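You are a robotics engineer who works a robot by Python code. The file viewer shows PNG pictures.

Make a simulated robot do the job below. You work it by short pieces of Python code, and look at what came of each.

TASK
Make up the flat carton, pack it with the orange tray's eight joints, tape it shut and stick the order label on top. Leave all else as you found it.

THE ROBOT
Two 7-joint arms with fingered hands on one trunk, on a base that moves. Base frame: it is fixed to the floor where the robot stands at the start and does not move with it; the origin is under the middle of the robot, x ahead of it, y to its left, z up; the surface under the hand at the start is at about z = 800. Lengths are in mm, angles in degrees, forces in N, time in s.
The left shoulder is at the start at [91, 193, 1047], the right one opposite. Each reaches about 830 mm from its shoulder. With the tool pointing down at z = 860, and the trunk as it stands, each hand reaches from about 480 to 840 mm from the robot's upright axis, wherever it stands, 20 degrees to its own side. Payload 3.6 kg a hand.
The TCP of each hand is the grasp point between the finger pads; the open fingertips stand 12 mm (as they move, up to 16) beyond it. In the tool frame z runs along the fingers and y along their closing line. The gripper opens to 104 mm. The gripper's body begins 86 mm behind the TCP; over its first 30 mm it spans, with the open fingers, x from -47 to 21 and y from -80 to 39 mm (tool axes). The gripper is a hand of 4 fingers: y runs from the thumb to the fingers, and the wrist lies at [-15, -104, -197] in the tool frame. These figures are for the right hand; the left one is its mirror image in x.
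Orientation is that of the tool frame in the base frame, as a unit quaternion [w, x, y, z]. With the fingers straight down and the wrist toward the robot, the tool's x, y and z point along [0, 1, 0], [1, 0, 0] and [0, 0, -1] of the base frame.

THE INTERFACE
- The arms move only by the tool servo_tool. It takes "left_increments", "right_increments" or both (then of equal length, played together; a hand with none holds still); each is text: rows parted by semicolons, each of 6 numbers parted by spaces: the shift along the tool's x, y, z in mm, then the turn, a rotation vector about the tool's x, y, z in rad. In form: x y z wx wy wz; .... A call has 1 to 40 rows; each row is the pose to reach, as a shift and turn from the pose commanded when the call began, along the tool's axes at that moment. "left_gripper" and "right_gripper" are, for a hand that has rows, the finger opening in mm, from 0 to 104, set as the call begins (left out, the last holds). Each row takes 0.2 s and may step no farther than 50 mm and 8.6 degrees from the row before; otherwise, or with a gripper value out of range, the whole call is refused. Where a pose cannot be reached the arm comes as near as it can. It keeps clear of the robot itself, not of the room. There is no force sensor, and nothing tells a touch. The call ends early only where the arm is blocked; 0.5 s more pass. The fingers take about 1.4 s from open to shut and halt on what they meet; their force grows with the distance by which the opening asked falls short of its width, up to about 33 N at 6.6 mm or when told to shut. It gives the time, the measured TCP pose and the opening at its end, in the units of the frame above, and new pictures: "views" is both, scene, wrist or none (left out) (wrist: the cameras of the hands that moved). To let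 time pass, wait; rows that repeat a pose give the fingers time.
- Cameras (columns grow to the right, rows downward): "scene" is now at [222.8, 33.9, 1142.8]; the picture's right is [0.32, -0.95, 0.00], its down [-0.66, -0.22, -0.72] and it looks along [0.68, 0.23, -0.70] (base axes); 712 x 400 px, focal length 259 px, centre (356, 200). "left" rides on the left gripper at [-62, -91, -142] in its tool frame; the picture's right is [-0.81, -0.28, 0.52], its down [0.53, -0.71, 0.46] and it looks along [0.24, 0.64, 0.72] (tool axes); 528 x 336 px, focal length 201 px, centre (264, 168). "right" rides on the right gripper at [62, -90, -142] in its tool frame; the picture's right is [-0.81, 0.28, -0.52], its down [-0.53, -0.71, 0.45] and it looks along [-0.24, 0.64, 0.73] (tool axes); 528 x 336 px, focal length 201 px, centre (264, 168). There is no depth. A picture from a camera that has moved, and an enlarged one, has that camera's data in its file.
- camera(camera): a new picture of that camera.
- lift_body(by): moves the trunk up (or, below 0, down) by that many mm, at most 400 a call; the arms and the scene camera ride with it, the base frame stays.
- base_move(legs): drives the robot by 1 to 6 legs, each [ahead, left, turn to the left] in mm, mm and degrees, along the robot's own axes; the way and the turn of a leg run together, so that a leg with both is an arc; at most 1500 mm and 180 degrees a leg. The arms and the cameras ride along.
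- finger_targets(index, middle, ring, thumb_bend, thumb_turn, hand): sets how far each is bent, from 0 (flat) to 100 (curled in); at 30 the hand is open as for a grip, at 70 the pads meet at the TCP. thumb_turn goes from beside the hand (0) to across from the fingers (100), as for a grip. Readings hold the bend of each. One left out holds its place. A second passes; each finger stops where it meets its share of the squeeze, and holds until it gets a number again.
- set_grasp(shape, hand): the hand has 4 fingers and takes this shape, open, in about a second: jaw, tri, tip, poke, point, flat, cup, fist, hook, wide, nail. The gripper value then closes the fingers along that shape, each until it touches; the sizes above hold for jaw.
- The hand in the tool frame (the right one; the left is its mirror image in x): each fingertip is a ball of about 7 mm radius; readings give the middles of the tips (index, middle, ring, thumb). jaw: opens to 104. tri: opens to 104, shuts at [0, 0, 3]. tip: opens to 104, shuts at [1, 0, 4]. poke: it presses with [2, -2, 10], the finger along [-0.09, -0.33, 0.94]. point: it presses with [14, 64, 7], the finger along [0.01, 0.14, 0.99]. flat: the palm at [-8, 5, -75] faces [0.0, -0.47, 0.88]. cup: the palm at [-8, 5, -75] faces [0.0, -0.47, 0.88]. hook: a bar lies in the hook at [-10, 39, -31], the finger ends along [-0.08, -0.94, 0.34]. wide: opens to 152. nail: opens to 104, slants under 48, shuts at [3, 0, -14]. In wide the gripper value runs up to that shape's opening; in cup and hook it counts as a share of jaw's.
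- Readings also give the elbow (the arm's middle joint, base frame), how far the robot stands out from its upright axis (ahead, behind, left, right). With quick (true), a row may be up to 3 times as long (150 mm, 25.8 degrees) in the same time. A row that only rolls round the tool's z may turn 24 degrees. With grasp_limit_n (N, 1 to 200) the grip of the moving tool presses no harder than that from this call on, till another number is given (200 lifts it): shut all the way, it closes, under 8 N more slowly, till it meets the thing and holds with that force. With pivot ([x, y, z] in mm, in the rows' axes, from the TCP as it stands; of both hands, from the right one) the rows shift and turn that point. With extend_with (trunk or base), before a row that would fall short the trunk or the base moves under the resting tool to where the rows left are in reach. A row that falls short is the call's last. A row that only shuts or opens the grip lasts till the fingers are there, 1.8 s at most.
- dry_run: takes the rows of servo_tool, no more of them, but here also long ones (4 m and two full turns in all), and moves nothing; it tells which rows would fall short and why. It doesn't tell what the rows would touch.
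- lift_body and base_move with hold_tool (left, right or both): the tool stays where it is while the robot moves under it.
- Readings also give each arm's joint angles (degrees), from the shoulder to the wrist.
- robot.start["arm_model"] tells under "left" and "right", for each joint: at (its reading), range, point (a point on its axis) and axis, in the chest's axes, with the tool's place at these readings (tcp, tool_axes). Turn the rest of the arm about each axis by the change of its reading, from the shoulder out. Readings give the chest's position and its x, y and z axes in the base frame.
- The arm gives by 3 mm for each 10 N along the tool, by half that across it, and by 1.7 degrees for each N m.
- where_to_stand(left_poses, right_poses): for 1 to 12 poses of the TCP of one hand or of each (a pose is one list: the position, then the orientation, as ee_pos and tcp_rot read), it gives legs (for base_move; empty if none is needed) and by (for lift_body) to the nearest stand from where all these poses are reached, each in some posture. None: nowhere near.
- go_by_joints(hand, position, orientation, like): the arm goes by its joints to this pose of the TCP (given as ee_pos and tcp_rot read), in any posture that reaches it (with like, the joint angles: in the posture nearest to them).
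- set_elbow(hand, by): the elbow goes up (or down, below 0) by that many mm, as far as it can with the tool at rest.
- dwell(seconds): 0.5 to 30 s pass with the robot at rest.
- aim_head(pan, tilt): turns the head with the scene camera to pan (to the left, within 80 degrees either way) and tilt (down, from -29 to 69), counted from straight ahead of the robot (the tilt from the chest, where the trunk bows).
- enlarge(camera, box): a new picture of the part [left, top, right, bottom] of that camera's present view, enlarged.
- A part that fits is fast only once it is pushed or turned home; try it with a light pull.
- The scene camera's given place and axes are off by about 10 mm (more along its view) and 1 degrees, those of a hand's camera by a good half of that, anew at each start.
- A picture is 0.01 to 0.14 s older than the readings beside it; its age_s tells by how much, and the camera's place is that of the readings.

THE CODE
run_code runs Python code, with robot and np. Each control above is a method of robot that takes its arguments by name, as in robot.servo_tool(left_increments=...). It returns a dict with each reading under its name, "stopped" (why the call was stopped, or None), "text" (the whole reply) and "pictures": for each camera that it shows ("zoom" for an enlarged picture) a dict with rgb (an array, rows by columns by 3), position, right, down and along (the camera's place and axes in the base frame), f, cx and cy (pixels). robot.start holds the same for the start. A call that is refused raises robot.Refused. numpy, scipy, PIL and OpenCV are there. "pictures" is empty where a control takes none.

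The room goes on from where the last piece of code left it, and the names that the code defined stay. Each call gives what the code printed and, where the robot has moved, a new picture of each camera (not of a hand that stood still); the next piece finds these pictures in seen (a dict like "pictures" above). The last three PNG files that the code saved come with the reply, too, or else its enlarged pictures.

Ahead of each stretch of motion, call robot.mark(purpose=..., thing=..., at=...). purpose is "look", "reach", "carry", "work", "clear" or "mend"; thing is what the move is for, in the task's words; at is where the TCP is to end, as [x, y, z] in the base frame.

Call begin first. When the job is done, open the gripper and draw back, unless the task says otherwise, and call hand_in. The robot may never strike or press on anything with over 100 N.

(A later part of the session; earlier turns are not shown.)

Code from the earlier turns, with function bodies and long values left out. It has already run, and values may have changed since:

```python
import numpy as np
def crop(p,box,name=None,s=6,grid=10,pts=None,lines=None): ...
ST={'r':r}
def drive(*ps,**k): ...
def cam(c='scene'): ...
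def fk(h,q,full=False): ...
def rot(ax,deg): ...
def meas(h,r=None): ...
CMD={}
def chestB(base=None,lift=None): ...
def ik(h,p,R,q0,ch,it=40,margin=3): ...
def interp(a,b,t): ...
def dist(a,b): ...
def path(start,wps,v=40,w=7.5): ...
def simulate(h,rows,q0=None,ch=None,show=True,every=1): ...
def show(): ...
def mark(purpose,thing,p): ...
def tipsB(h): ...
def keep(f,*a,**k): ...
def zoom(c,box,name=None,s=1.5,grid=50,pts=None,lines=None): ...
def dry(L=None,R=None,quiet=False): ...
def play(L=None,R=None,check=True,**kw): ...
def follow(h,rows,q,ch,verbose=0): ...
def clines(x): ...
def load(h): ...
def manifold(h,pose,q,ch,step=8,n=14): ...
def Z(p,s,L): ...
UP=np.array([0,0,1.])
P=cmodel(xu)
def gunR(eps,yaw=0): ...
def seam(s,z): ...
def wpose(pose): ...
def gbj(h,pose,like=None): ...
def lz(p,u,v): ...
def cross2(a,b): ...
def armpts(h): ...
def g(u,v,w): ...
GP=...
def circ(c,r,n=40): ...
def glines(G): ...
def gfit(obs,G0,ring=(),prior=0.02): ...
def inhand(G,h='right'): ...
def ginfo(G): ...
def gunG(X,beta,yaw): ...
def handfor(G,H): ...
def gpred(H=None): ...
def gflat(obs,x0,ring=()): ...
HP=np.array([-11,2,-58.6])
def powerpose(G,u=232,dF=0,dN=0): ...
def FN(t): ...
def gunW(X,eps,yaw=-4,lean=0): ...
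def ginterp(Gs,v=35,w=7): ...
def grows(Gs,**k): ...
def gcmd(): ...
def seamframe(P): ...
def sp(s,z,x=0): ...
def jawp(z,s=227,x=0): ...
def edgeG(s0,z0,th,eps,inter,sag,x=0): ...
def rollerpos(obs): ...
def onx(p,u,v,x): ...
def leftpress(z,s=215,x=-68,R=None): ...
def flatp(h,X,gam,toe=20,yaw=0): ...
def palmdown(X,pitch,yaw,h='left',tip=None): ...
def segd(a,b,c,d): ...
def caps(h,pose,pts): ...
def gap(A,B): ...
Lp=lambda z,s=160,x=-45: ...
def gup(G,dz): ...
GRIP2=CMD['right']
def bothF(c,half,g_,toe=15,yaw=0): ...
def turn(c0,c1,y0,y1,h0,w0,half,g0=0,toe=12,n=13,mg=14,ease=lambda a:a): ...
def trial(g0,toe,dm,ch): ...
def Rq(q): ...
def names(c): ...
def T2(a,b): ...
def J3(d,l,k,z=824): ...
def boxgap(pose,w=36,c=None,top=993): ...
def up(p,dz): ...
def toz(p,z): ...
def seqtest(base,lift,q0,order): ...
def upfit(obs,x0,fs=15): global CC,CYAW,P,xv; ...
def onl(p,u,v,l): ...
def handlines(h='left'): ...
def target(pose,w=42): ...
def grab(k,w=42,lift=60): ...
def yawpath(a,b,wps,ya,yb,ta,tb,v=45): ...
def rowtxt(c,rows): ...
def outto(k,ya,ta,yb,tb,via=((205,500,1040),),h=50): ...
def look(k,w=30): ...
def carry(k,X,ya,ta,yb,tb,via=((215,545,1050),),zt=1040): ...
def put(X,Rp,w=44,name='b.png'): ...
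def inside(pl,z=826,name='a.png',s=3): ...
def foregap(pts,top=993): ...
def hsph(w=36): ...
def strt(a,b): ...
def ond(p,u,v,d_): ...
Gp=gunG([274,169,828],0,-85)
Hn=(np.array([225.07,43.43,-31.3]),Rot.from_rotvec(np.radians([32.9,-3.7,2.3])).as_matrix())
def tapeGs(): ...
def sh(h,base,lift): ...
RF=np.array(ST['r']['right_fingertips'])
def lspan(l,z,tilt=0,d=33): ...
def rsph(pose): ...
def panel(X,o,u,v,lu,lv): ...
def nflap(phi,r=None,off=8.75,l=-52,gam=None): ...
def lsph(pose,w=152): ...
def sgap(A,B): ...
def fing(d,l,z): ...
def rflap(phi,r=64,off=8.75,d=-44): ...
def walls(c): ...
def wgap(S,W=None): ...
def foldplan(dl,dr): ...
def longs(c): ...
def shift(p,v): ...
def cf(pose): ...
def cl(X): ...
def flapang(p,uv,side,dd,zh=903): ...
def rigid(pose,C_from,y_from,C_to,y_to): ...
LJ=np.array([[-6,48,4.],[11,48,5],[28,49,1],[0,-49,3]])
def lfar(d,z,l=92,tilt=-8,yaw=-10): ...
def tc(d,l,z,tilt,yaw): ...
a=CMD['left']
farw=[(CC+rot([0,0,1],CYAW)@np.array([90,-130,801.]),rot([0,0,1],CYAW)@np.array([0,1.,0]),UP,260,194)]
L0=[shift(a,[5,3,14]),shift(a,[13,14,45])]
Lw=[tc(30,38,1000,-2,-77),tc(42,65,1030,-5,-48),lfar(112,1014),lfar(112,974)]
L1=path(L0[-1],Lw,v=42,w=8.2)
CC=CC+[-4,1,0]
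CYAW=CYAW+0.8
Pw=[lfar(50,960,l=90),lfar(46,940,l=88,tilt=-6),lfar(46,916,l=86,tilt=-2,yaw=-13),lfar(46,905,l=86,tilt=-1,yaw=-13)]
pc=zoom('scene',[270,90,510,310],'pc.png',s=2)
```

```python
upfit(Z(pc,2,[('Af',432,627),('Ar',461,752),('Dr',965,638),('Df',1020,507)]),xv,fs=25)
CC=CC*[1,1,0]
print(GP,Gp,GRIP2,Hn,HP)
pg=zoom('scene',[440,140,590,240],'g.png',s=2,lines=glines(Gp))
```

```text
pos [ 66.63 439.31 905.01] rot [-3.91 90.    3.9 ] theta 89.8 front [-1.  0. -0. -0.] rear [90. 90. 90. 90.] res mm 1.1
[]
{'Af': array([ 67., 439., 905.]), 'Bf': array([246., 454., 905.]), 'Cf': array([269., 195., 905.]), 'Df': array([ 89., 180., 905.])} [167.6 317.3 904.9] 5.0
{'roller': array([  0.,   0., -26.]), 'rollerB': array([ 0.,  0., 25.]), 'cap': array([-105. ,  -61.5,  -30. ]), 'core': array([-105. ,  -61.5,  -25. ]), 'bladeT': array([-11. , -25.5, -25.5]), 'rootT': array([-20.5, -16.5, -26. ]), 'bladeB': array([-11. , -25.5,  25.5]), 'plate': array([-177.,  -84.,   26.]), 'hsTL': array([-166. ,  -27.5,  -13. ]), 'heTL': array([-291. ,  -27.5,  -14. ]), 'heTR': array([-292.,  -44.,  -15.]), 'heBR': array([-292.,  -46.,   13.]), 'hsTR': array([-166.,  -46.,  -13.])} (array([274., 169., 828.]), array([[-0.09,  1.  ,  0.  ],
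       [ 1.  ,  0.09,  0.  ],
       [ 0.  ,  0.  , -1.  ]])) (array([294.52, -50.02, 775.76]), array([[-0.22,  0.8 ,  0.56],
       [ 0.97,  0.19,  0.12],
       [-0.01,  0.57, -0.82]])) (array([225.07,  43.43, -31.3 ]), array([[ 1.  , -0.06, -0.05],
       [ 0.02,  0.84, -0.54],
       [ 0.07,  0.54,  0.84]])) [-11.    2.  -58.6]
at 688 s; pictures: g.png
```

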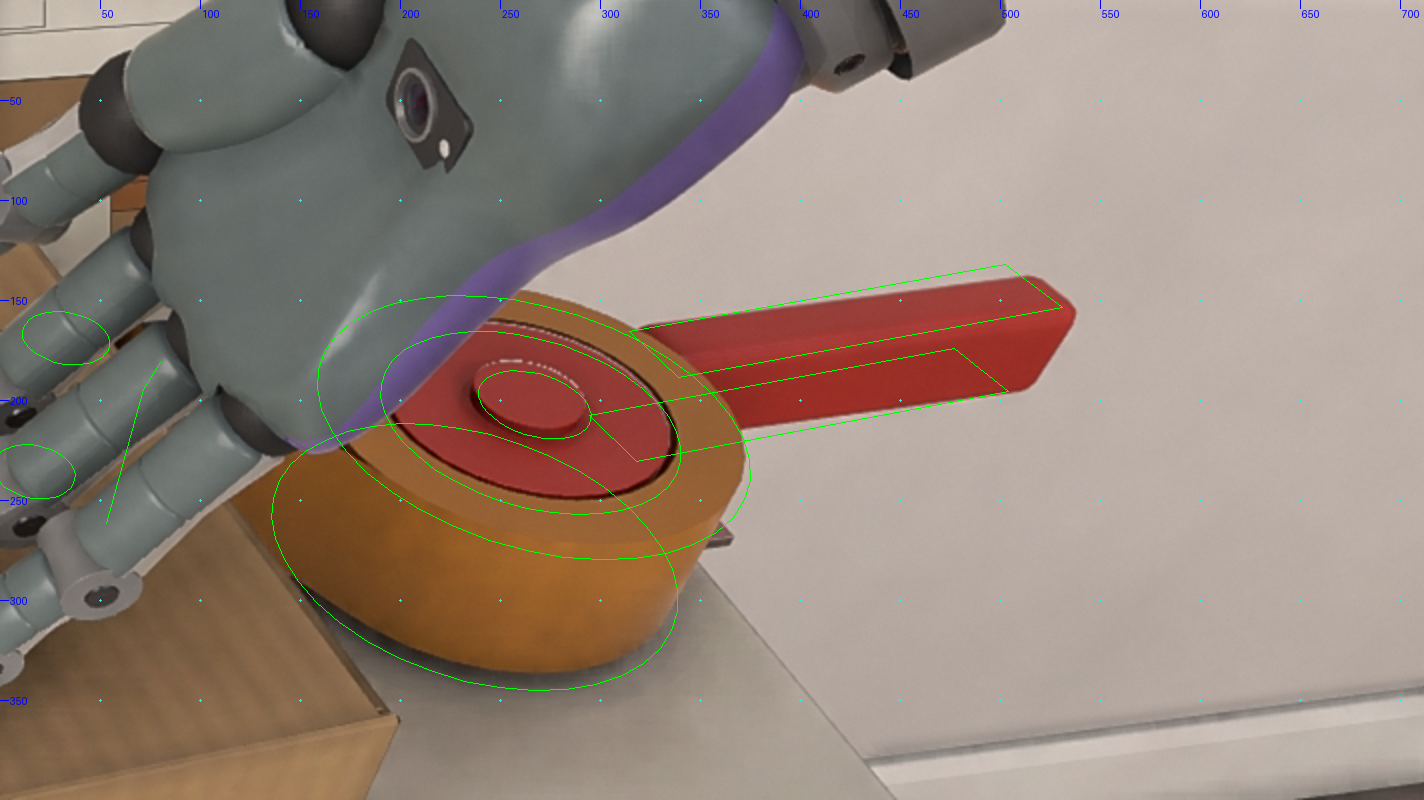

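```python
Gp,xg=gflat(Z(pg,2,[('cap',530,395),('heTL',1030,277),('heTR',1076,313),('heBR',1033,388),('plate',733,540)]),[274,169,-85])
crop(pg,(0,0,712,400),'g.png',2,50,None,glines(Gp))
GR=powerpose(Gp,u=239,dF=-4); Hn0=(GR[1].T@(Gp[0]-GR[0]),GR[1].T@Gp[1]); print(Hn0[0],Hn[0]); print(GR[0])
S0,St,Sn,SE=seamframe(P); SY=CYAW; print(S0,St,Sn,SE,SY)
def trysweep(S0_,SY_,base=None,lift=None,q0=None):
    global S0,St,Sn,SY
    old=(S0,St,Sn,SY); S0=np.array(S0_,float); SY=SY_; St=rot([0,0,1],SY)@np.array([0,1.,0]); Sn=np.cross(St,UP)
    Gs=[Gp,gup(Gp,100)]+tapeGs(); rows=[up(GR,100),GR]+[handfor(G,Hn0) for G in ginterp(Gs)]
    out=follow('right',rows,np.array(q0 if q0 is not None else [40,40,-30,70,90,-40,60.]),chestB(base,lift),verbose=4)
    S0,St,Sn,SY=old
trysweep(S0,SY)
trysweep([161,195,0],-0.4)
```

```text
[290.2 162.4 -89. ] resid [-1. -4. -0.  1. -0. -1. -0. -0.  2.  5.]
[228.    38.61 -39.05] [225.07  43.43 -31.3 ]
[278.41 -65.85 775.37]
[178.85 187.8    0.  ] [-0.09  1.   -0.  ] [ 1.    0.09 -0.  ] 259.99999999999994 4.971976959942815
   0 [278. -66. 875.] err 0 0 q [ 59.  73. -28.  87.  66. -24.  10.] elb [-196.  -79. 1015.] wr [  93.  -84. 1000.]
   4 [278. -66. 875.] err 0 0 q [ 60.  74. -30.  87.  67. -23.  10.] elb [-195.  -80. 1018.] wr [  94.  -84. 1000.]
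   8 [296. -72. 889.] err 0 0 q [ 72.  76. -59.  78.  64.  21.  11.] elb [-191.  -82. 1029.] wr [  79. -109.  926.]
   12 [297. -69. 921.] err 0 0 q [ 72.  66. -60.  60.  51.  55.  13.] elb [-160.  -61.  990.] wr [  91. -136.  867.]
   16 [274. -59. 961.] err 0 0 q [ 80.  50. -58.  26.  40.  91.  18.] elb [-93.  -8. 957.] wr [ 120. -159.  833.]
   20 [250. -24. 982.] err 0 0 q [ 80.  47. -56.  27.  39. 102.  12.] elb [-85.   2. 953.] wr [ 135. -140.  830.]
   24 [ 246.   20. 1067.] err 0 0 q [ 83.  66. -56.  59.  28.  83.   2.] elb [-138.  -59. 1012.] wr [ 135. -137.  955.]
   28 [ 238.  114. 1130.] err 0 0 q [ 98.  74. -58.  82.   6.  63.   7.] elb [-159.  -78. 1063.] wr [ 129.  -78. 1092.]
   32 [ 228.  232. 1147.] err 0 0 q [113.  70. -63. 100. -24.  46.  28.] elb [-134.  -70. 1087.] wr [ 119.   39. 1174.]
   36 [ 217.  352. 1147.] err 0 0 q [120.  60. -72. 112. -40.  26.  45.] elb [ -85.  -42. 1097.] wr [ 109.  158. 1174.]
   40 [ 205.  489. 1141.] err 0 0 q [ 152.   38. -105.  111.  -68.   11.   84.] elb [ -31.   46. 1218.] wr [  96.  306. 1208.]
   44 [ 196.  594. 1098.] err 0 0 q [ 156.   12. -104.   96.  -81.   32.   98.] elb [  -1.  180. 1262.] wr [  83.  456. 1233.]
   48 [ 190.  665. 1011.] err 0 0 q [ 147.  -14. -100.   73.  -86.   58.   91.] elb [   9.  316. 1212.] wr [  71.  598. 1188.]
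   52 [188. 688. 918.] err 54 7 q [ 120.  -20.  -85.   62. -118.   83.   86.] elb [  19.  349. 1084.] wr [  91.  629. 1101.]
   56 [191. 660. 973.] err 0 0 q [ 126.   -8.  -85.   81. -112.   67.   94.] elb [  40.  289. 1115.] wr [  73.  575. 1143.]
   59 [ 195.  608. 1032.] err 0 0 q [ 122.   10.  -76.   99. -113.   57.  100.] elb [  48.  191. 1098.] wr [  82.  470. 1167.]
   0 [278. -66. 875.] err 0 0 q [ 59.  73. -28.  87.  66. -24.  10.] elb [-196.  -79. 1015.] wr [  93.  -84. 1000.]
   4 [278. -66. 875.] err 0 0 q [ 60.  74. -30.  87.  67. -23.  10.] elb [-195.  -80. 1018.] wr [  94.  -84. 1000.]
   8 [284. -71. 893.] err 0 0 q [ 50.  75. -32.  83.  60.  15.   7.] elb [-212.  -81. 1010.] wr [  66. -103.  931.]
   12 [272. -68. 925.] err 0 0 q [ 51.  68. -34.  71.  48.  48.   8.] elb [-201.  -68.  978.] wr [  62. -125.  873.]
   16 [238. -58. 963.] err 0 0 q [ 57.  59. -33.  54.  36.  78.   8.] elb [-171.  -44.  946.] wr [  76. -146.  836.]
   20 [212. -23. 982.] err 0 0 q [ 56.  56. -30.  56.  32.  88.   2.] elb [-167.  -35.  934.] wr [  87. -127.  830.]
   24 [ 212.   22. 1067.] err 0 0 q [ 56.  71. -28.  76.  26.  73.  -3.] elb [-195.  -74.  999.] wr [  87. -125.  955.]
   28 [ 213.  116. 1130.] err 0 0 q [ 71.  79. -31.  95.   4.  53.   6.] elb [-199.  -88. 1054.] wr [  87.  -65. 1092.]
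   32 [ 214.  235. 1147.] err 0 0 q [ 99.  72. -46. 109. -38.  39.  41.] elb [-149.  -74. 1066.] wr [  88.   52. 1174.]
   36 [ 215.  355. 1147.] err 0 0 q [114.  60. -64. 117. -66.  23.  69.] elb [ -84.  -41. 1082.] wr [  89.  172. 1174.]
   40 [ 216.  492. 1141.] err 0 0 q [ 131.   36.  -79.  112. -104.   30.  110.] elb [  -0.   53. 1141.] wr [  90.  320. 1208.]
   44 [ 216.  598. 1098.] err 0 0 q [ 138.   10.  -83.   92. -101.   52.  104.] elb [  36.  191. 1182.] wr [  91.  471. 1233.]
   48 [ 217.  669. 1011.] err 0 0 q [137. -17. -90.  63. -98.  68.  90.] elb [  16.  335. 1169.] wr [  92.  614. 1188.]
   52 [217. 692. 918.] err 77 8 q [ 120.  -20.  -86.   56. -117.   81.   87.] elb [  19.  349. 1083.] wr [ 119.  620. 1093.]
   56 [217. 664. 973.] err 0 0 q [ 119.  -13.  -77.   72. -121.   74.   92.] elb [  33.  313. 1085.] wr [  92.  591. 1143.]
   59 [ 217.  612. 1032.] err 0 0 q [ 117.    5.  -70.   94. -121.   63.  101.] elb [  48.  214. 1074.] wr [  91.  485. 1167.]
at 688 s; pictures: g.png
```

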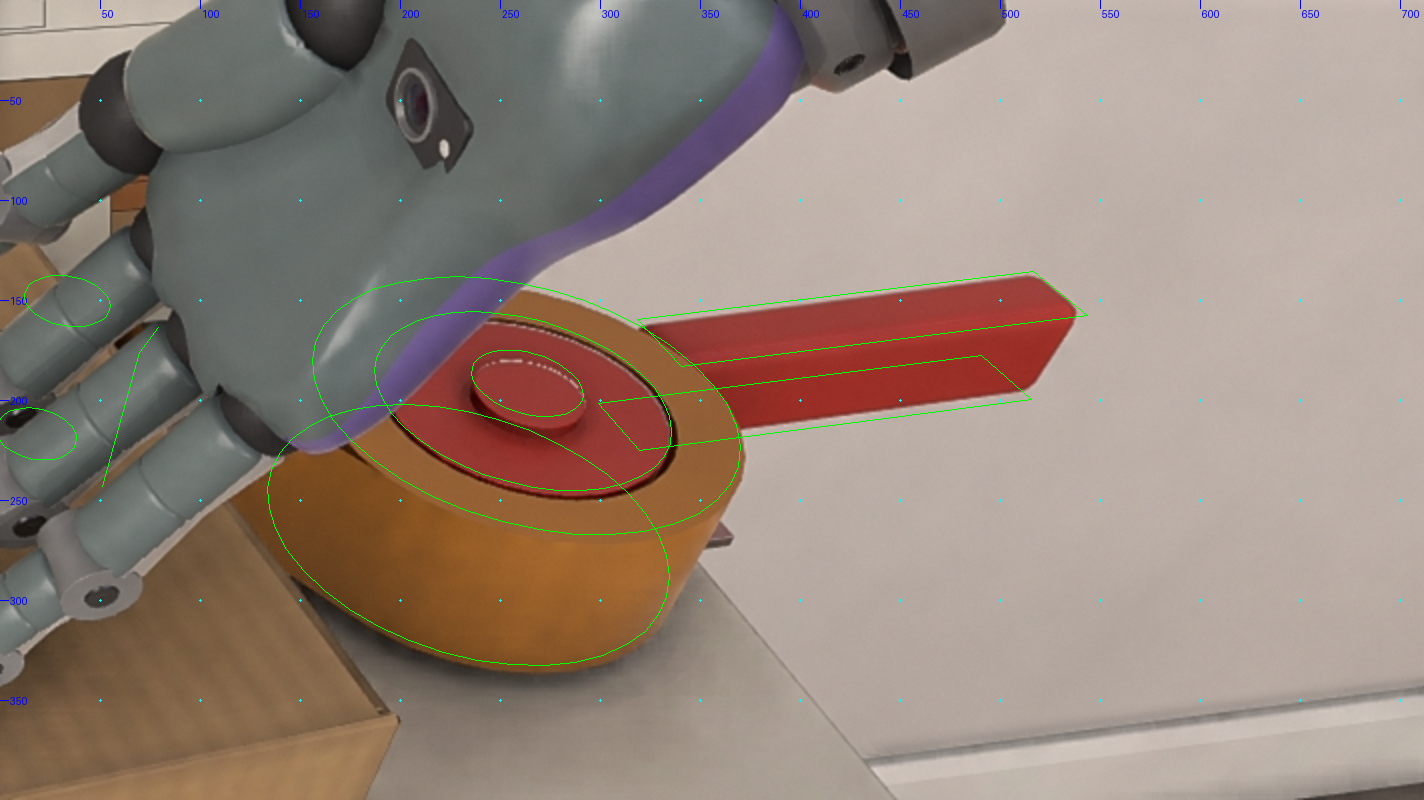

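```python
Ct=np.array([158.,325,0]); yt=-2.2
a=CMD['left']; b=CMD['right']
L=[rigid(a,CC,CYAW,CC+(Ct-CC)*t,CYAW+(yt-CYAW)*t) for t in np.linspace(0,1,5)[1:]]
R=[rigid(b,CC,CYAW,CC+(Ct-CC)*t,CYAW+(yt-CYAW)*t) for t in np.linspace(0,1,5)[1:]]
mark('work','carton, square for taping',L[-1][0])
play(L,R); show(); print(load('left'),load('right'))
pc=zoom('scene',[270,90,510,310],'pc.png',s=2)
```

```text
left [157.19 418.91 915.5 ] off [-0.72 -0.7   4.66] 1.3 deg w 81.0 q [ 135.   33. -100.  120.   61.  -72.   79.] elb [   8.  746. 1144.]
right [ 109.78  321.81 1017.2 ] off [ 2.86 -4.5   6.3 ] 2.6 deg w 0.1 q [-11. 113.  46. 128. 128. -35. 130.] elb [-149.  -64. 1178.]
base [-345.52  409.15   -0.06] lift 49.0 t 689.1
[-0.3  -0.71 -0.11] [-1.08 -1.05 -0.1 ]
at 689 s; pictures: scene, right, left, pc.png
```

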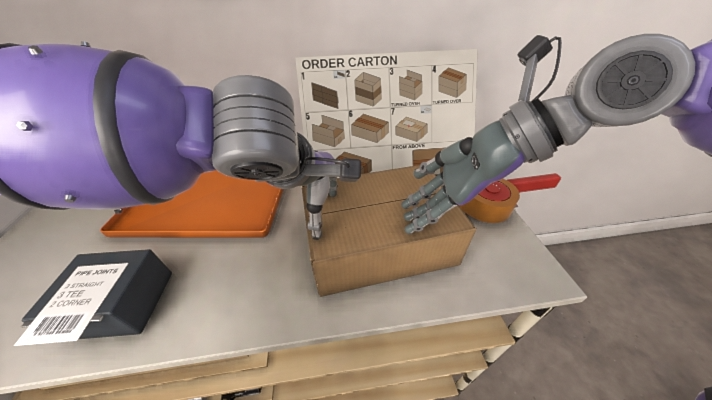

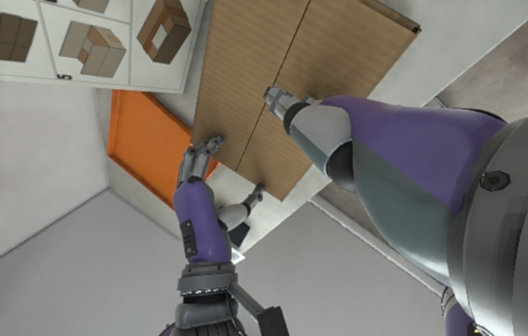

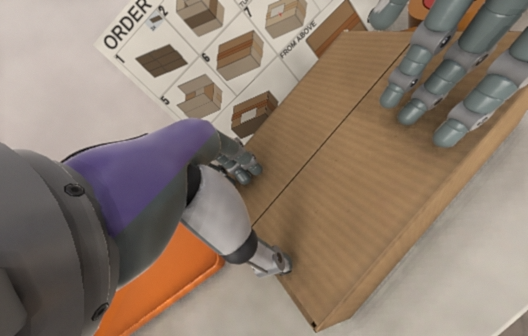

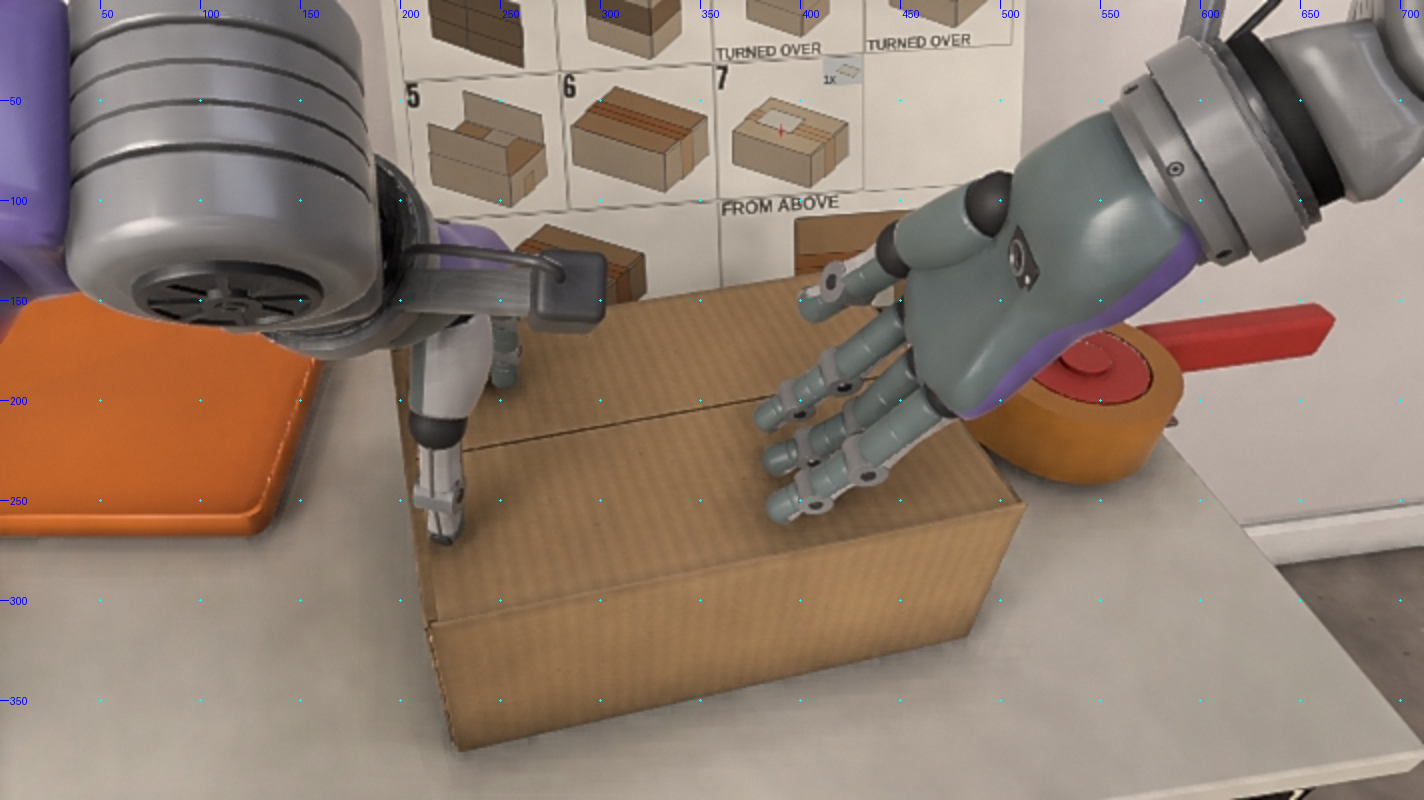

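```python
upfit(Z(pc,2,[('Af',430,626),('Ar',459,750),('Dr',967,636),('Df',1024,505)]),xv,fs=25)
CC=CC*[1,1,0]; S0,St,Sn,SE=seamframe(P); SY=CYAW
print('left tips',cl(tipsB('left')).round(0).tolist())
Lh=lfar(46,905,l=84,tilt=-1,yaw=-13)
def sweep(base,lift,smax=170,q0=[40,40,-30,70,90,-40,60.]):
    Gs=[Gp,gup(Gp,100)]+tapeGs()[:6]; rows=[up(GR,100),GR]+[handfor(G,Hn0) for G in ginterp(Gs)]
    ch=chestB(base,lift); out=follow('right',rows,np.array(q0),ch)
    Q=np.array([o[0] for o in out]); E=np.array([o[3][3] for o in out])
    ql=follow('left',[Lh],np.array(ST['r']['left_joint angles']),ch)[0]
    print(base,lift,'err',round(max(o[1] for o in out)),'qmin',Q.min(0).round(0),'qmax',Q.max(0).round(0),'elb zmin',E[:,2].min().round(0),'| left',ql[0].round(0),round(ql[1]),ql[3][3].round(0))
for b,lf in [([-345,409,0],49),([-320,400,0],49),([-320,400,4],49),([-315,395,5],49),([-345,409,0],15)]: sweep(np.array(b,float),lf)
print([j['range'] for j in robot.start['arm_model']['right']['joints']] if 'joints' in robot.start['arm_model']['right'] else robot.start['arm_model']['right'])
```

```text
pos [ 66.19 439.18 904.88] rot [-3.84 89.91  3.85] theta 89.8 front [-1.  0. -0. -0.] rear [90. 90. 90. 90.] res mm 0.8
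[]
{'Af': array([ 66., 439., 905.]), 'Bf': array([246., 454., 905.]), 'Cf': array([268., 195., 905.]), 'Df': array([ 88., 180., 905.])} [167.  317.  904.9] 4.9
left tips [[41.0, 80.0, 912.0], [46.0, 96.0, 912.0], [54.0, 112.0, 915.0], [-47.0, 119.0, 912.0]]
[-345.  409.    0.] 49 err 7 qmin [ 55.  41. -70.  11. -42. -23.   1.] qmax [118.  78. -28. 112.  76. 109.  46.] elb zmin 949.0 | left [133.  28. -99. 118.  60. -78.  87.] 0 [  22.  722. 1147.]
[-320.  400.    0.] 49 err 0 qmin [ 34.  45. -54.  31. -61. -19.  12.] qmax [105.  81. -11. 118.  59.  99.  64.] elb zmin 912.0 | left [133.  30. -99. 124.  60. -80.  91.] 0 [  42.  724. 1149.]
[-320.  400.    4.] 49 err 20 qmin [  37.   65. -144.   53. -161. -112.   57.] qmax [167.  93. -29. 121.  36.  -5. 169.] elb zmin 1013.0 | left [133.  25. -99. 121.  60. -79.  89.] 0 [  31.  723. 1150.]
[-315.  395.    5.] 49 err 23 qmin [  44.   67. -144.   54. -161. -112.   74.] qmax [167.  96. -37. 124.  21.  -8. 169.] elb zmin 1012.0 | left [133.  25. -99. 121.  60. -78.  89.] 0 [  31.  723. 1150.]
[-345.  409.    0.] 15 err 0 qmin [ 55.  51. -64.  28. -48. -27.   2.] qmax [121.  81. -24. 112.  75. 100.  57.] elb zmin 918.0 | left [138.  28. -96. 119.  65. -81.  86.] 0 [  25.  725. 1129.]
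{'at': [133.7, 35.19, -53.62, 100.19, -111.11, 111.15, -126.54], 'range': [[-66.0, 170.0], [-23.0, 147.0], [-147.0, 147.0], [2.0, 144.0], [-164.0, 164.0], [-115.0, 115.0], [-172.0, 172.0]], 'point': [[20.0, -124.6, 0.0], [20.0, -192.6, 0.0], [75.3, -246.5, 52.8], [202.2, -353.2, 198.0], [202.4, -297.3, 276.8], [167.6, -150.5, 401.7], [220.1, -150.5, 385.2]], 'axis': [[0.0, -1.0, 0.0], [0.6908, 0.0, -0.723], [0.5909, -0.5762, 0.5646], [-0.8033, -0.4847, 0.346], [-0.1776, 0.7496, 0.6376], [-0.241, 0.5951, -0.7667], [0.954, -0.0001, -0.3]], 'slides': [False, False, False, False, False, False, False], 'tcp': [367.3, -135.5, 301.9], 'tool_axes': [[-0.0001, 1.0, -0.0004], [0.8137, 0.0003, 0.5813], [0.5813, -0.0003, -0.8137]]}
at 689 s; pictures: none, as the robot has not moved
```

```python
a=CMD['right']; pre=up(GR,108)
print(dist(a,pre))
a1=shift(a,[0,-15,45])
def via(a,b,t,dz): p,R=interp(a,b,t); return p+[0,0,dz],R
Rw=[a1,via(a1,pre,0.35,45),via(a1,pre,0.7,45),pre]
R=path(a,Rw,v=45,w=8.2)
sim=simulate('right',R,show=False)
for p_,s_ in zip(R,sim):
    S=rsph(p_); print(p_[0].round(0),'tip',(p_[0]+p_[1]@RF[1]).round(0),'minz',round(min(c[2]-r for c,r in S)),'q',s_[0].round(0),'err %.0f'%s_[1],'elb',s_[3][3].round(0))
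dry(path(CMD['left'],[Lh],v=4),R)
```

```text
(np.float64(446.6111286182611), np.float64(131.70301755369422))
[ 107.  319. 1033.] tip [112. 291. 928.] minz 921 q [-10. 111.  48. 126. 132. -39. 129.] err 0 elb [-157.  -68. 1176.]
[ 107.  311. 1056.] tip [112. 284. 951.] minz 943 q [ -8. 110.  49. 125. 134. -43. 129.] err 0 elb [-164.  -70. 1178.]
[ 117.  289. 1053.] tip [131. 253. 952.] minz 945 q [ -7. 110.  50. 121. 132. -49. 123.] err 0 elb [-166.  -70. 1178.]
[ 127.  267. 1051.] tip [151. 222. 955.] minz 948 q [ -6. 110.  50. 118. 129. -53. 117.] err 0 elb [-166.  -70. 1180.]
[ 137.  245. 1048.] tip [171. 193. 959.] minz 952 q [ -6. 110.  50. 115. 126. -57. 111.] err 0 elb [-167.  -70. 1181.]
[ 147.  223. 1046.] tip [190. 165. 965.] minz 957 q [ -6. 111.  50. 112. 123. -59. 104.] err 0 elb [-167.  -70. 1182.]
[ 157.  201. 1043.] tip [209. 138. 972.] minz 962 q [ -5. 111.  50. 110. 119. -61.  98.] err 0 elb [-167.  -70. 1183.]
[ 167.  179. 1041.] tip [228. 113. 980.] minz 969 q [ -5. 110.  50. 107. 115. -62.  92.] err 0 elb [-168.  -70. 1183.]
[ 177.  157. 1030.] tip [246.  89. 982.] minz 970 q [ -5. 110.  49. 106. 111. -62.  86.] err 0 elb [-170.  -71. 1179.]
[ 187.  135. 1020.] tip [263.  66. 984.] minz 971 q [ -6. 109.  48. 105. 106. -60.  80.] err 0 elb [-172.  -73. 1174.]
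[ 197.  113. 1010.] tip [279.  46. 986.] minz 974 q [ -6. 108.  48. 105. 101. -58.  74.] err 0 elb [-174.  -76. 1169.]
[ 207.   91. 1000.] tip [293.  27. 989.] minz 976 q [ -7. 107.  47. 104.  96. -56.  68.] err 0 elb [-177.  -78. 1163.]
[217.  69. 990.] tip [307.   9. 992.] minz 979 q [ -8. 105.  46. 103.  91. -52.  63.] err 0 elb [-181.  -81. 1156.]
[227.  47. 980.] tip [320.  -8. 994.] minz 982 q [ -9. 104.  45. 103.  86. -48.  57.] err 0 elb [-184.  -83. 1148.]
[237.  25. 961.] tip [331. -23. 987.] minz 976 q [-11. 102.  43. 102.  81. -42.  52.] err 0 elb [-188.  -86. 1139.]
[248.   2. 941.] tip [341. -37. 980.] minz 969 q [-14. 101.  42. 100.  75. -34.  48.] err 0 elb [-190.  -87. 1130.]
[258. -21. 922.] tip [350. -50. 971.] minz 961 q [-17. 101.  40.  97.  70. -25.  44.] err 0 elb [-189.  -88. 1124.]
[268. -43. 903.] tip [357. -63. 961.] minz 953 q [-22. 101.  39.  93.  62. -16.  44.] err 0 elb [-185.  -87. 1119.]
[278. -66. 883.] tip [364. -74. 950.] minz 936 q [-34. 102.  47.  88.  48.  -7.  49.] err 0 elb [-179.  -87. 1106.]
every row is in reach
at 689 s; pictures: scene
```

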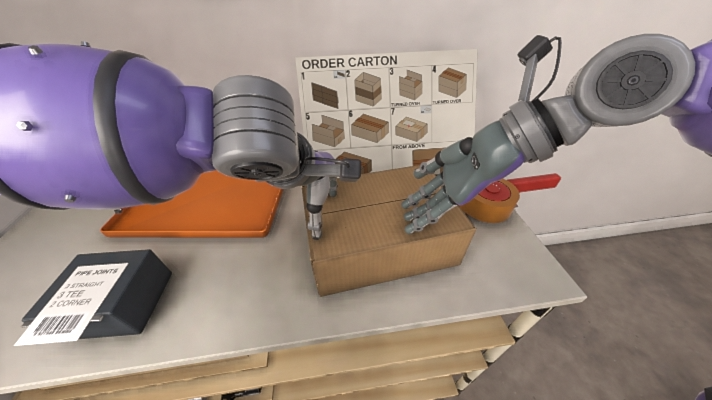

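```python
mark('reach','tape gun',pre[0])
Lr=[CMD['left']]*2+path(CMD['left'],[Lh],v=4)
play(Lr,R); show(); print(load('left'),load('right'))
print('left tips',cl(tipsB('left')).round(0).tolist())
sweep(np.array([-320.,400,0]),49,q0=ST['r']['right_joint angles'])
pg=zoom('scene',[440,140,590,240],'g.png',s=2,lines=glines(Gp))
pr=cam('right'); crop(pr,(0,0,528,336),'r.png',2,50,None,glines(Gp))
```

```text
left [157.38 408.35 916.7 ] off [ 1.4  -0.15  5.86] 0.5 deg w 80.8 q [136.  29. -99. 118.  62. -78.  86.] elb [  20.  721. 1149.]
right [277.9  -66.92 881.7 ] off [-0.64 -0.43 -0.91] 0.3 deg w 0.1 q [-32. 102.  44.  88.  47.  -6.  51.] elb [-177.  -89. 1107.]
base [-345.52  409.15   -0.06] lift 49.0 t 693.4
[-0.02 -0.29 -0.14] [0.08 0.05 0.15]
left tips [[42.0, 75.0, 912.0], [44.0, 92.0, 912.0], [52.0, 108.0, 916.0], [-46.0, 103.0, 914.0]]
[-320.  400.    0.] 49 err 18 qmin [ -63.   96.    4.   58. -136. -112.   59.] qmax [ 13. 134.  67. 118.  35.  -8. 169.] elb zmin 1057.0 | left [133.  30. -99. 124.  60. -80.  91.] 0 [  42.  724. 1148.]
at 693 s; pictures: scene, right, left, g.png, r.png
```

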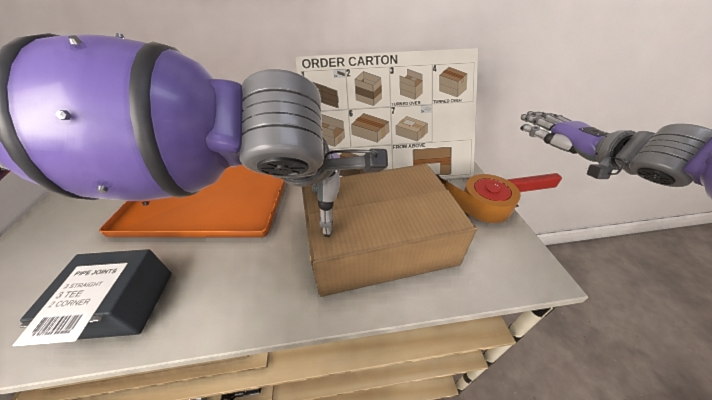

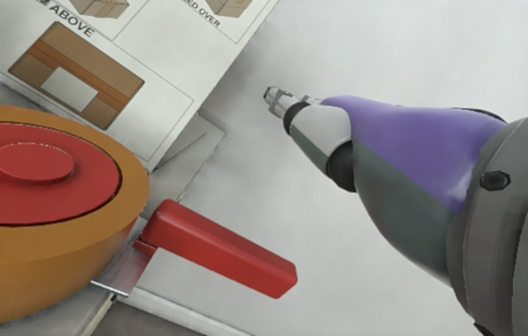

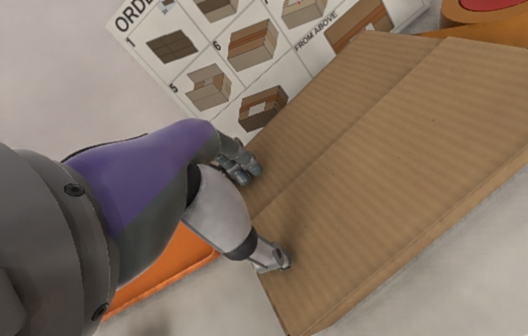

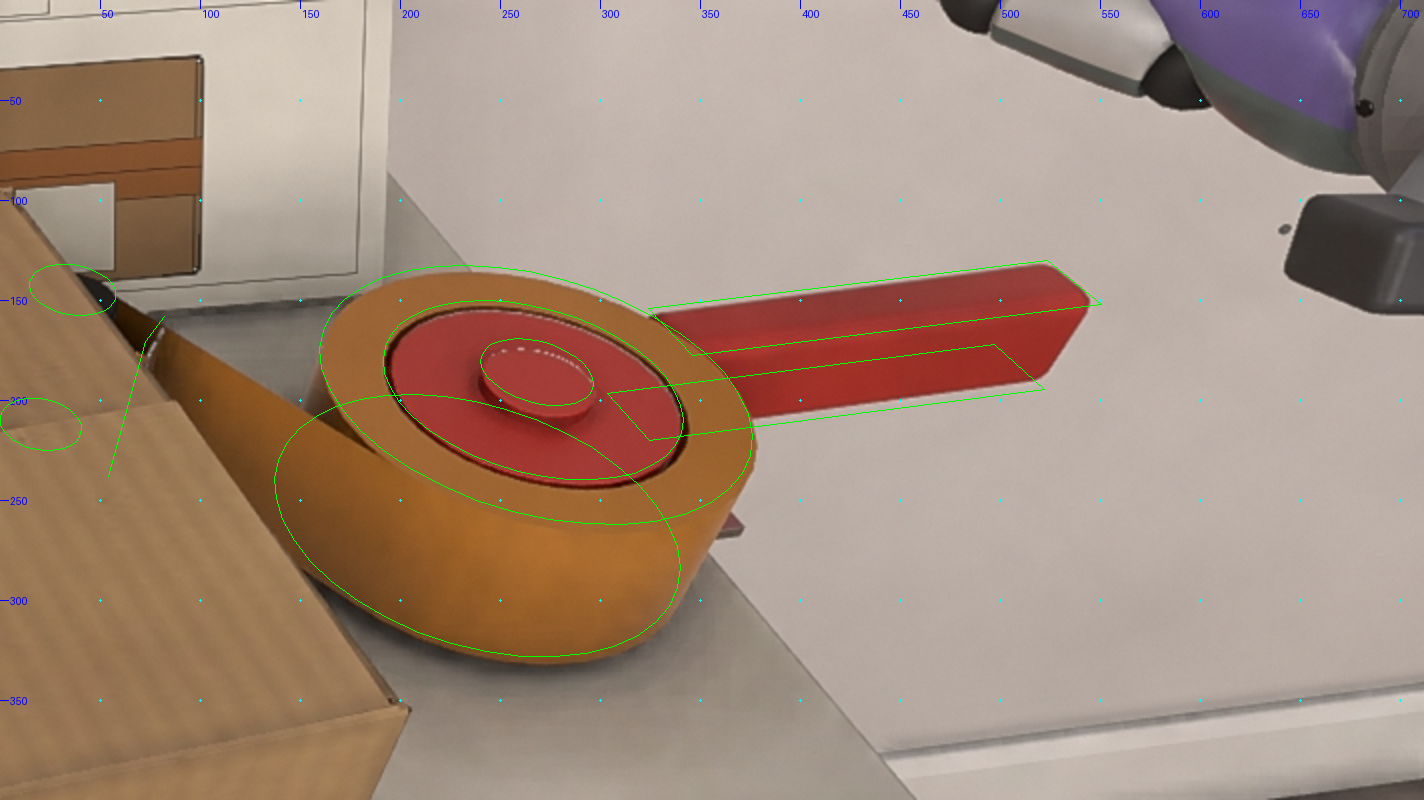

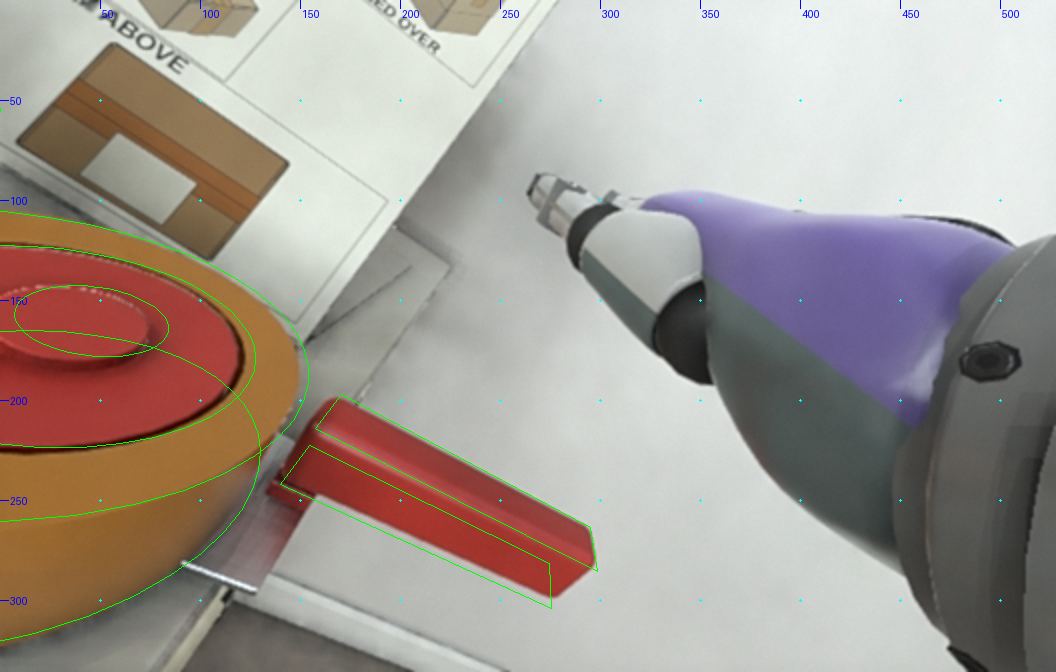

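```python
q=np.array(ST['r']['right_joint angles'])
M=manifold('right',CMD['right'],q,chestB(),step=6,n=14)
for qq,pp in M[::2]: print(qq.round(0),pp[3].round(0))
print()
chn=chestB(np.array([-320.,400,0]),49)
for q0 in ([59,73,-28,87,66,-24,10],[30,80,-5,90,66,-15,20],[10,90,10,90,60,-12,30]):
    Gs=[Gp,gup(Gp,100)]+tapeGs()[:6]; rows=[up(GR,100),GR]+[handfor(G,Hn0) for G in ginterp(Gs)]
    follow('right',rows,np.array(q0,float),chn,verbose=4); print()
```

```text
[-126.  110.  164.   88.   66.  -30.    6.] [-195.  -76.  993.]
[-116.  104.  146.   88.   67.  -23.   12.] [-195.  -85. 1026.]
[-102.  100.  128.   88.   67.  -19.   17.] [-193.  -88. 1046.]
[-87.  99. 110.  88.  66. -16.  22.] [-191.  -89. 1060.]
[-72.  99.  92.  88.  64. -14.  26.] [-188.  -89. 1071.]
[-57.  99.  75.  88.  62. -11.  31.] [-186.  -89. 1082.]
[-43. 100.  58.  88.  56.  -9.  39.] [-182.  -88. 1094.]
[-32. 101.  45.  88.  47.  -7.  51.] [-179.  -87. 1106.]
[-26. 103.  36.  88.  33.  -5.  67.] [-175.  -85. 1115.]
[-22. 104.  31.  88.  17.  -5.  84.] [-172.  -84. 1122.]
[-19. 105.  27.  88.   2.  -4. 102.] [-170.  -83. 1127.]
[-17. 107.  24.  88. -14.  -5. 119.] [-167.  -81. 1133.]
[-16. 108.  20.  88. -30.  -5. 137.] [-164.  -79. 1139.]
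[-14. 110.  16.  88. -46.  -7. 154.] [-159.  -76. 1148.]
[-11. 114.  10.  88. -59. -10. 172.] [-150.  -69. 1163.]

   0 [278. -66. 875.] err 0 0 q [ 48.  80. -25.  94.  59. -19.  23.] elb [-193.  -98. 1040.] wr [  94.  -84. 1000.]
   4 [278. -66. 875.] err 0 0 q [ 51.  81. -28.  94.  58. -19.  25.] elb [-192.  -98. 1044.] wr [  94.  -84. 1000.]
   8 [296. -72. 889.] err 0 0 q [ 34.  70. -12.  86.  36.  12.  27.] elb [-204.  -83.  985.] wr [  78. -110.  926.]
   12 [296. -69. 921.] err 0 0 q [ 43.  60. -15.  69.  26.  45.  22.] elb [-179.  -58.  941.] wr [  90. -136.  867.]
   16 [273. -59. 961.] err 0 0 q [ 58.  50. -18.  46.  16.  80.  20.] elb [-122.  -27.  923.] wr [ 119. -159.  833.]
   20 [249. -24. 982.] err 0 0 q [ 59.  47. -16.  46.  14.  91.  15.] elb [-113.  -15.  915.] wr [ 134. -140.  830.]
   24 [ 245.   20. 1067.] err 0 0 q [ 56.  60. -15.  70.   9.  76.  12.] elb [-145.  -60.  962.] wr [ 133. -138.  955.]
   28 [ 237.  113. 1130.] err 0 0 q [ 67.  72. -21.  90.  -7.  60.  16.] elb [-153.  -86. 1024.] wr [ 128.  -78. 1092.]
   32 [ 227.  232. 1147.] err 0 0 q [ 91.  69. -37. 108. -37.  46.  39.] elb [-116.  -78. 1052.] wr [ 118.   39. 1174.]
   36 [ 217.  352. 1147.] err 0 0 q [105.  59. -54. 118. -60.  29.  64.] elb [ -60.  -48. 1061.] wr [ 108.  158. 1174.]

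   0 [278. -66. 875.] err 0 0 q [ 41.  75. -12.  94.  61. -24.  16.] elb [-195.  -92. 1016.] wr [  94.  -84. 1000.]
   4 [278. -66. 875.] err 0 0 q [ 42.  76. -14.  94.  61. -23.  16.] elb [-195.  -93. 1019.] wr [  94.  -84. 1000.]
   8 [296. -72. 889.] err 0 0 q [ 38.  74. -21.  86.  55.  15.  12.] elb [-199.  -90. 1005.] wr [  78. -109.  926.]
   12 [296. -69. 921.] err 0 0 q [ 47.  65. -28.  69.  39.  49.  15.] elb [-174.  -70.  964.] wr [  90. -136.  867.]
   16 [273. -59. 961.] err 0 0 q [ 60.  54. -30.  46.  26.  82.  17.] elb [-122.  -36.  936.] wr [ 119. -159.  833.]
   20 [249. -24. 982.] err 0 0 q [ 61.  50. -27.  46.  23.  92.  12.] elb [-113.  -25.  927.] wr [ 134. -140.  830.]
   24 [ 245.   20. 1067.] err 0 0 q [ 59.  65. -25.  70.  17.  77.   7.] elb [-147.  -69.  981.] wr [ 133. -138.  955.]
   28 [ 237.  113. 1130.] err 0 0 q [ 72.  75. -29.  90.  -1.  59.  12.] elb [-156.  -90. 1040.] wr [ 128.  -78. 1092.]
   32 [ 227.  232. 1147.] err 0 0 q [ 95.  71. -42. 108. -34.  45.  37.] elb [-120.  -81. 1061.] wr [ 118.   39. 1174.]
   36 [ 217.  352. 1147.] err 0 0 q [108.  60. -58. 118. -57.  28.  61.] elb [ -63.  -51. 1070.] wr [ 108.  158. 1174.]

   0 [278. -66. 875.] err 0 0 q [-29.  97.  39.  94.  26.  -8.  70.] elb [-175. -100. 1106.] wr [  94.  -84. 1000.]
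   4 [278. -66. 875.] err 0 0 q [-12. 103.  16.  94. -19.  -8. 121.] elb [-162.  -94. 1135.] wr [  94.  -84. 1000.]
   8 [296. -72. 889.] err 18 3 q [-63.  98.  65.  89. -87. -31. 169.] elb [-171.  -98. 1079.] wr [ 82. -98. 937.]
   12 [296. -69. 921.] err 9 6 q [-61. 108.  45.  77. -90. -71. 169.] elb [-123.  -83. 1071.] wr [  82. -112.  869.]
   16 [273. -59. 961.] err 13 6 q [ -63.  120.   32.   61.  -85. -105.  169.] elb [ -72.  -56. 1058.] wr [ 102. -136.  841.]
   20 [249. -24. 982.] err 12 5 q [ -63.  120.   35.   60.  -92. -112.  169.] elb [ -68.  -54. 1059.] wr [ 117. -133.  851.]
   24 [ 245.   20. 1067.] err 0 0 q [ -40.  114.   29.   70. -114. -100.  162.] elb [ -97.  -72. 1117.] wr [ 133. -138.  955.]
   28 [ 237.  113. 1130.] err 0 0 q [  -1.  113.   12.   90. -135.  -72.  158.] elb [-144.  -77. 1190.] wr [ 128.  -79. 1092.]
   32 [ 227.  232. 1147.] err 0 0 q [  12.  130.    7.  108. -131.  -53.  150.] elb [-143.  -29. 1279.] wr [ 118.   39. 1174.]
   36 [ 217.  352. 1147.] err 0 0 q [   2.  134.   28.  118. -115.  -33.  137.] elb [-104.   -9. 1280.] wr [ 108.  158. 1174.]
at 693 s; pictures: none, as the robot has not moved
```

```python
qa=np.array(ST['r']['right_joint angles']); qb=ik('right',pre[0],pre[1],np.array([41,75,-12,94,61,-24,16.]),chn)[0]; print(qb.round(0))
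c_,C_=chn
for t in np.linspace(0,1,6):
    P_,Rt,pts,axs=fk('right',qa+(qb-qa)*t,True); pose=(c_+C_@P_,C_@Rt); S=rsph(pose)
    print(round(t,1),pose[0].round(0),'%.0f deg'%dist(pose,pre)[1],'minz',round(min(c[2]-r for c,r in S)),'cam',S[-1][0].round(0))
```

```text
[ 41.  76. -12.  95.  62. -25.  16.]
0.0 [307. -74. 900.] 1 deg minz 951 cam [148. -13. 982.]
0.2 [ 284. -118.  914.] 6 deg minz 965 cam [130. -41. 992.]
0.4 [ 265. -142.  913.] 8 deg minz 964 cam [115. -55. 990.]
0.6 [ 256. -140.  902.] 8 deg minz 954 cam [108. -54. 982.]
0.8 [ 261. -114.  889.] 6 deg minz 942 cam [110. -37. 973.]
1.0 [278. -66. 883.] 0 deg minz 936 cam [122.  -4. 969.]
at 693 s; pictures: none, as the robot has not moved
```

```python
mark('reach','tape gun',pre[0])
keep(drive,[-320,400,0],hold_tool='left'); show()
print('left tips',cl(tipsB('left')).round(0).tolist())
play(path(CMD['left'],[Lh],v=8))
gbj('right',pre,like=qb); show(); print(load('left'))
print('left tips',cl(tipsB('left')).round(0).tolist())
pc=zoom('scene',[270,100,600,310],'pc.png',s=2,lines=clines(xv)[:6]+glines(Gp))
```

```text
legs [[25.5, -9.1, 0.06]] -> base [-318.45  400.08   -0.06]
left [157.16 408.38 916.8 ] off [-0.15  0.6  -1.01] 0.2 deg w 81.2 q [136.  31. -99. 124.  61. -80.  90.] elb [  43.  724. 1151.]
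right [303.13 -75.59 881.8 ] off [-0.54  0.67  1.21] 0.1 deg w 0.1 q [-35. 102.  47.  88.  45.  -6.  53.] elb [-149.  -96. 1109.]
base [-318.45  400.08   -0.06] lift 51.0 t 694.8
left tips [[42.0, 75.0, 912.0], [44.0, 92.0, 912.0], [52.0, 109.0, 916.0], [-48.0, 102.0, 914.0]]
  cmd of left changed by [-1.8   0.75 -7.06] 0.7 deg
  cmd of right changed by [ 0.34  0.66 -1.43] 0.1 deg
left [157.7  408.04 917.1 ] off [ 1.8  -0.75  7.06] 0.7 deg w 81.2 q [135.  31. -99. 124.  60. -80.  90.] elb [  39.  722. 1152.]
right [278.02 -66.67 884.3 ] off [-0.34 -0.66  1.43] 0.1 deg w 0.1 q [-27.  97.  40.  95.  34. -10.  61.] elb [-176. -104. 1105.]
base [-318.23  400.06   -0.06] lift 53.0 t 698.8
[-0.09 -0.37 -0.12]
left tips [[43.0, 75.0, 912.0], [45.0, 92.0, 914.0], [52.0, 108.0, 916.0], [-48.0, 102.0, 914.0]]
at 699 s; pictures: scene, pc.png
```

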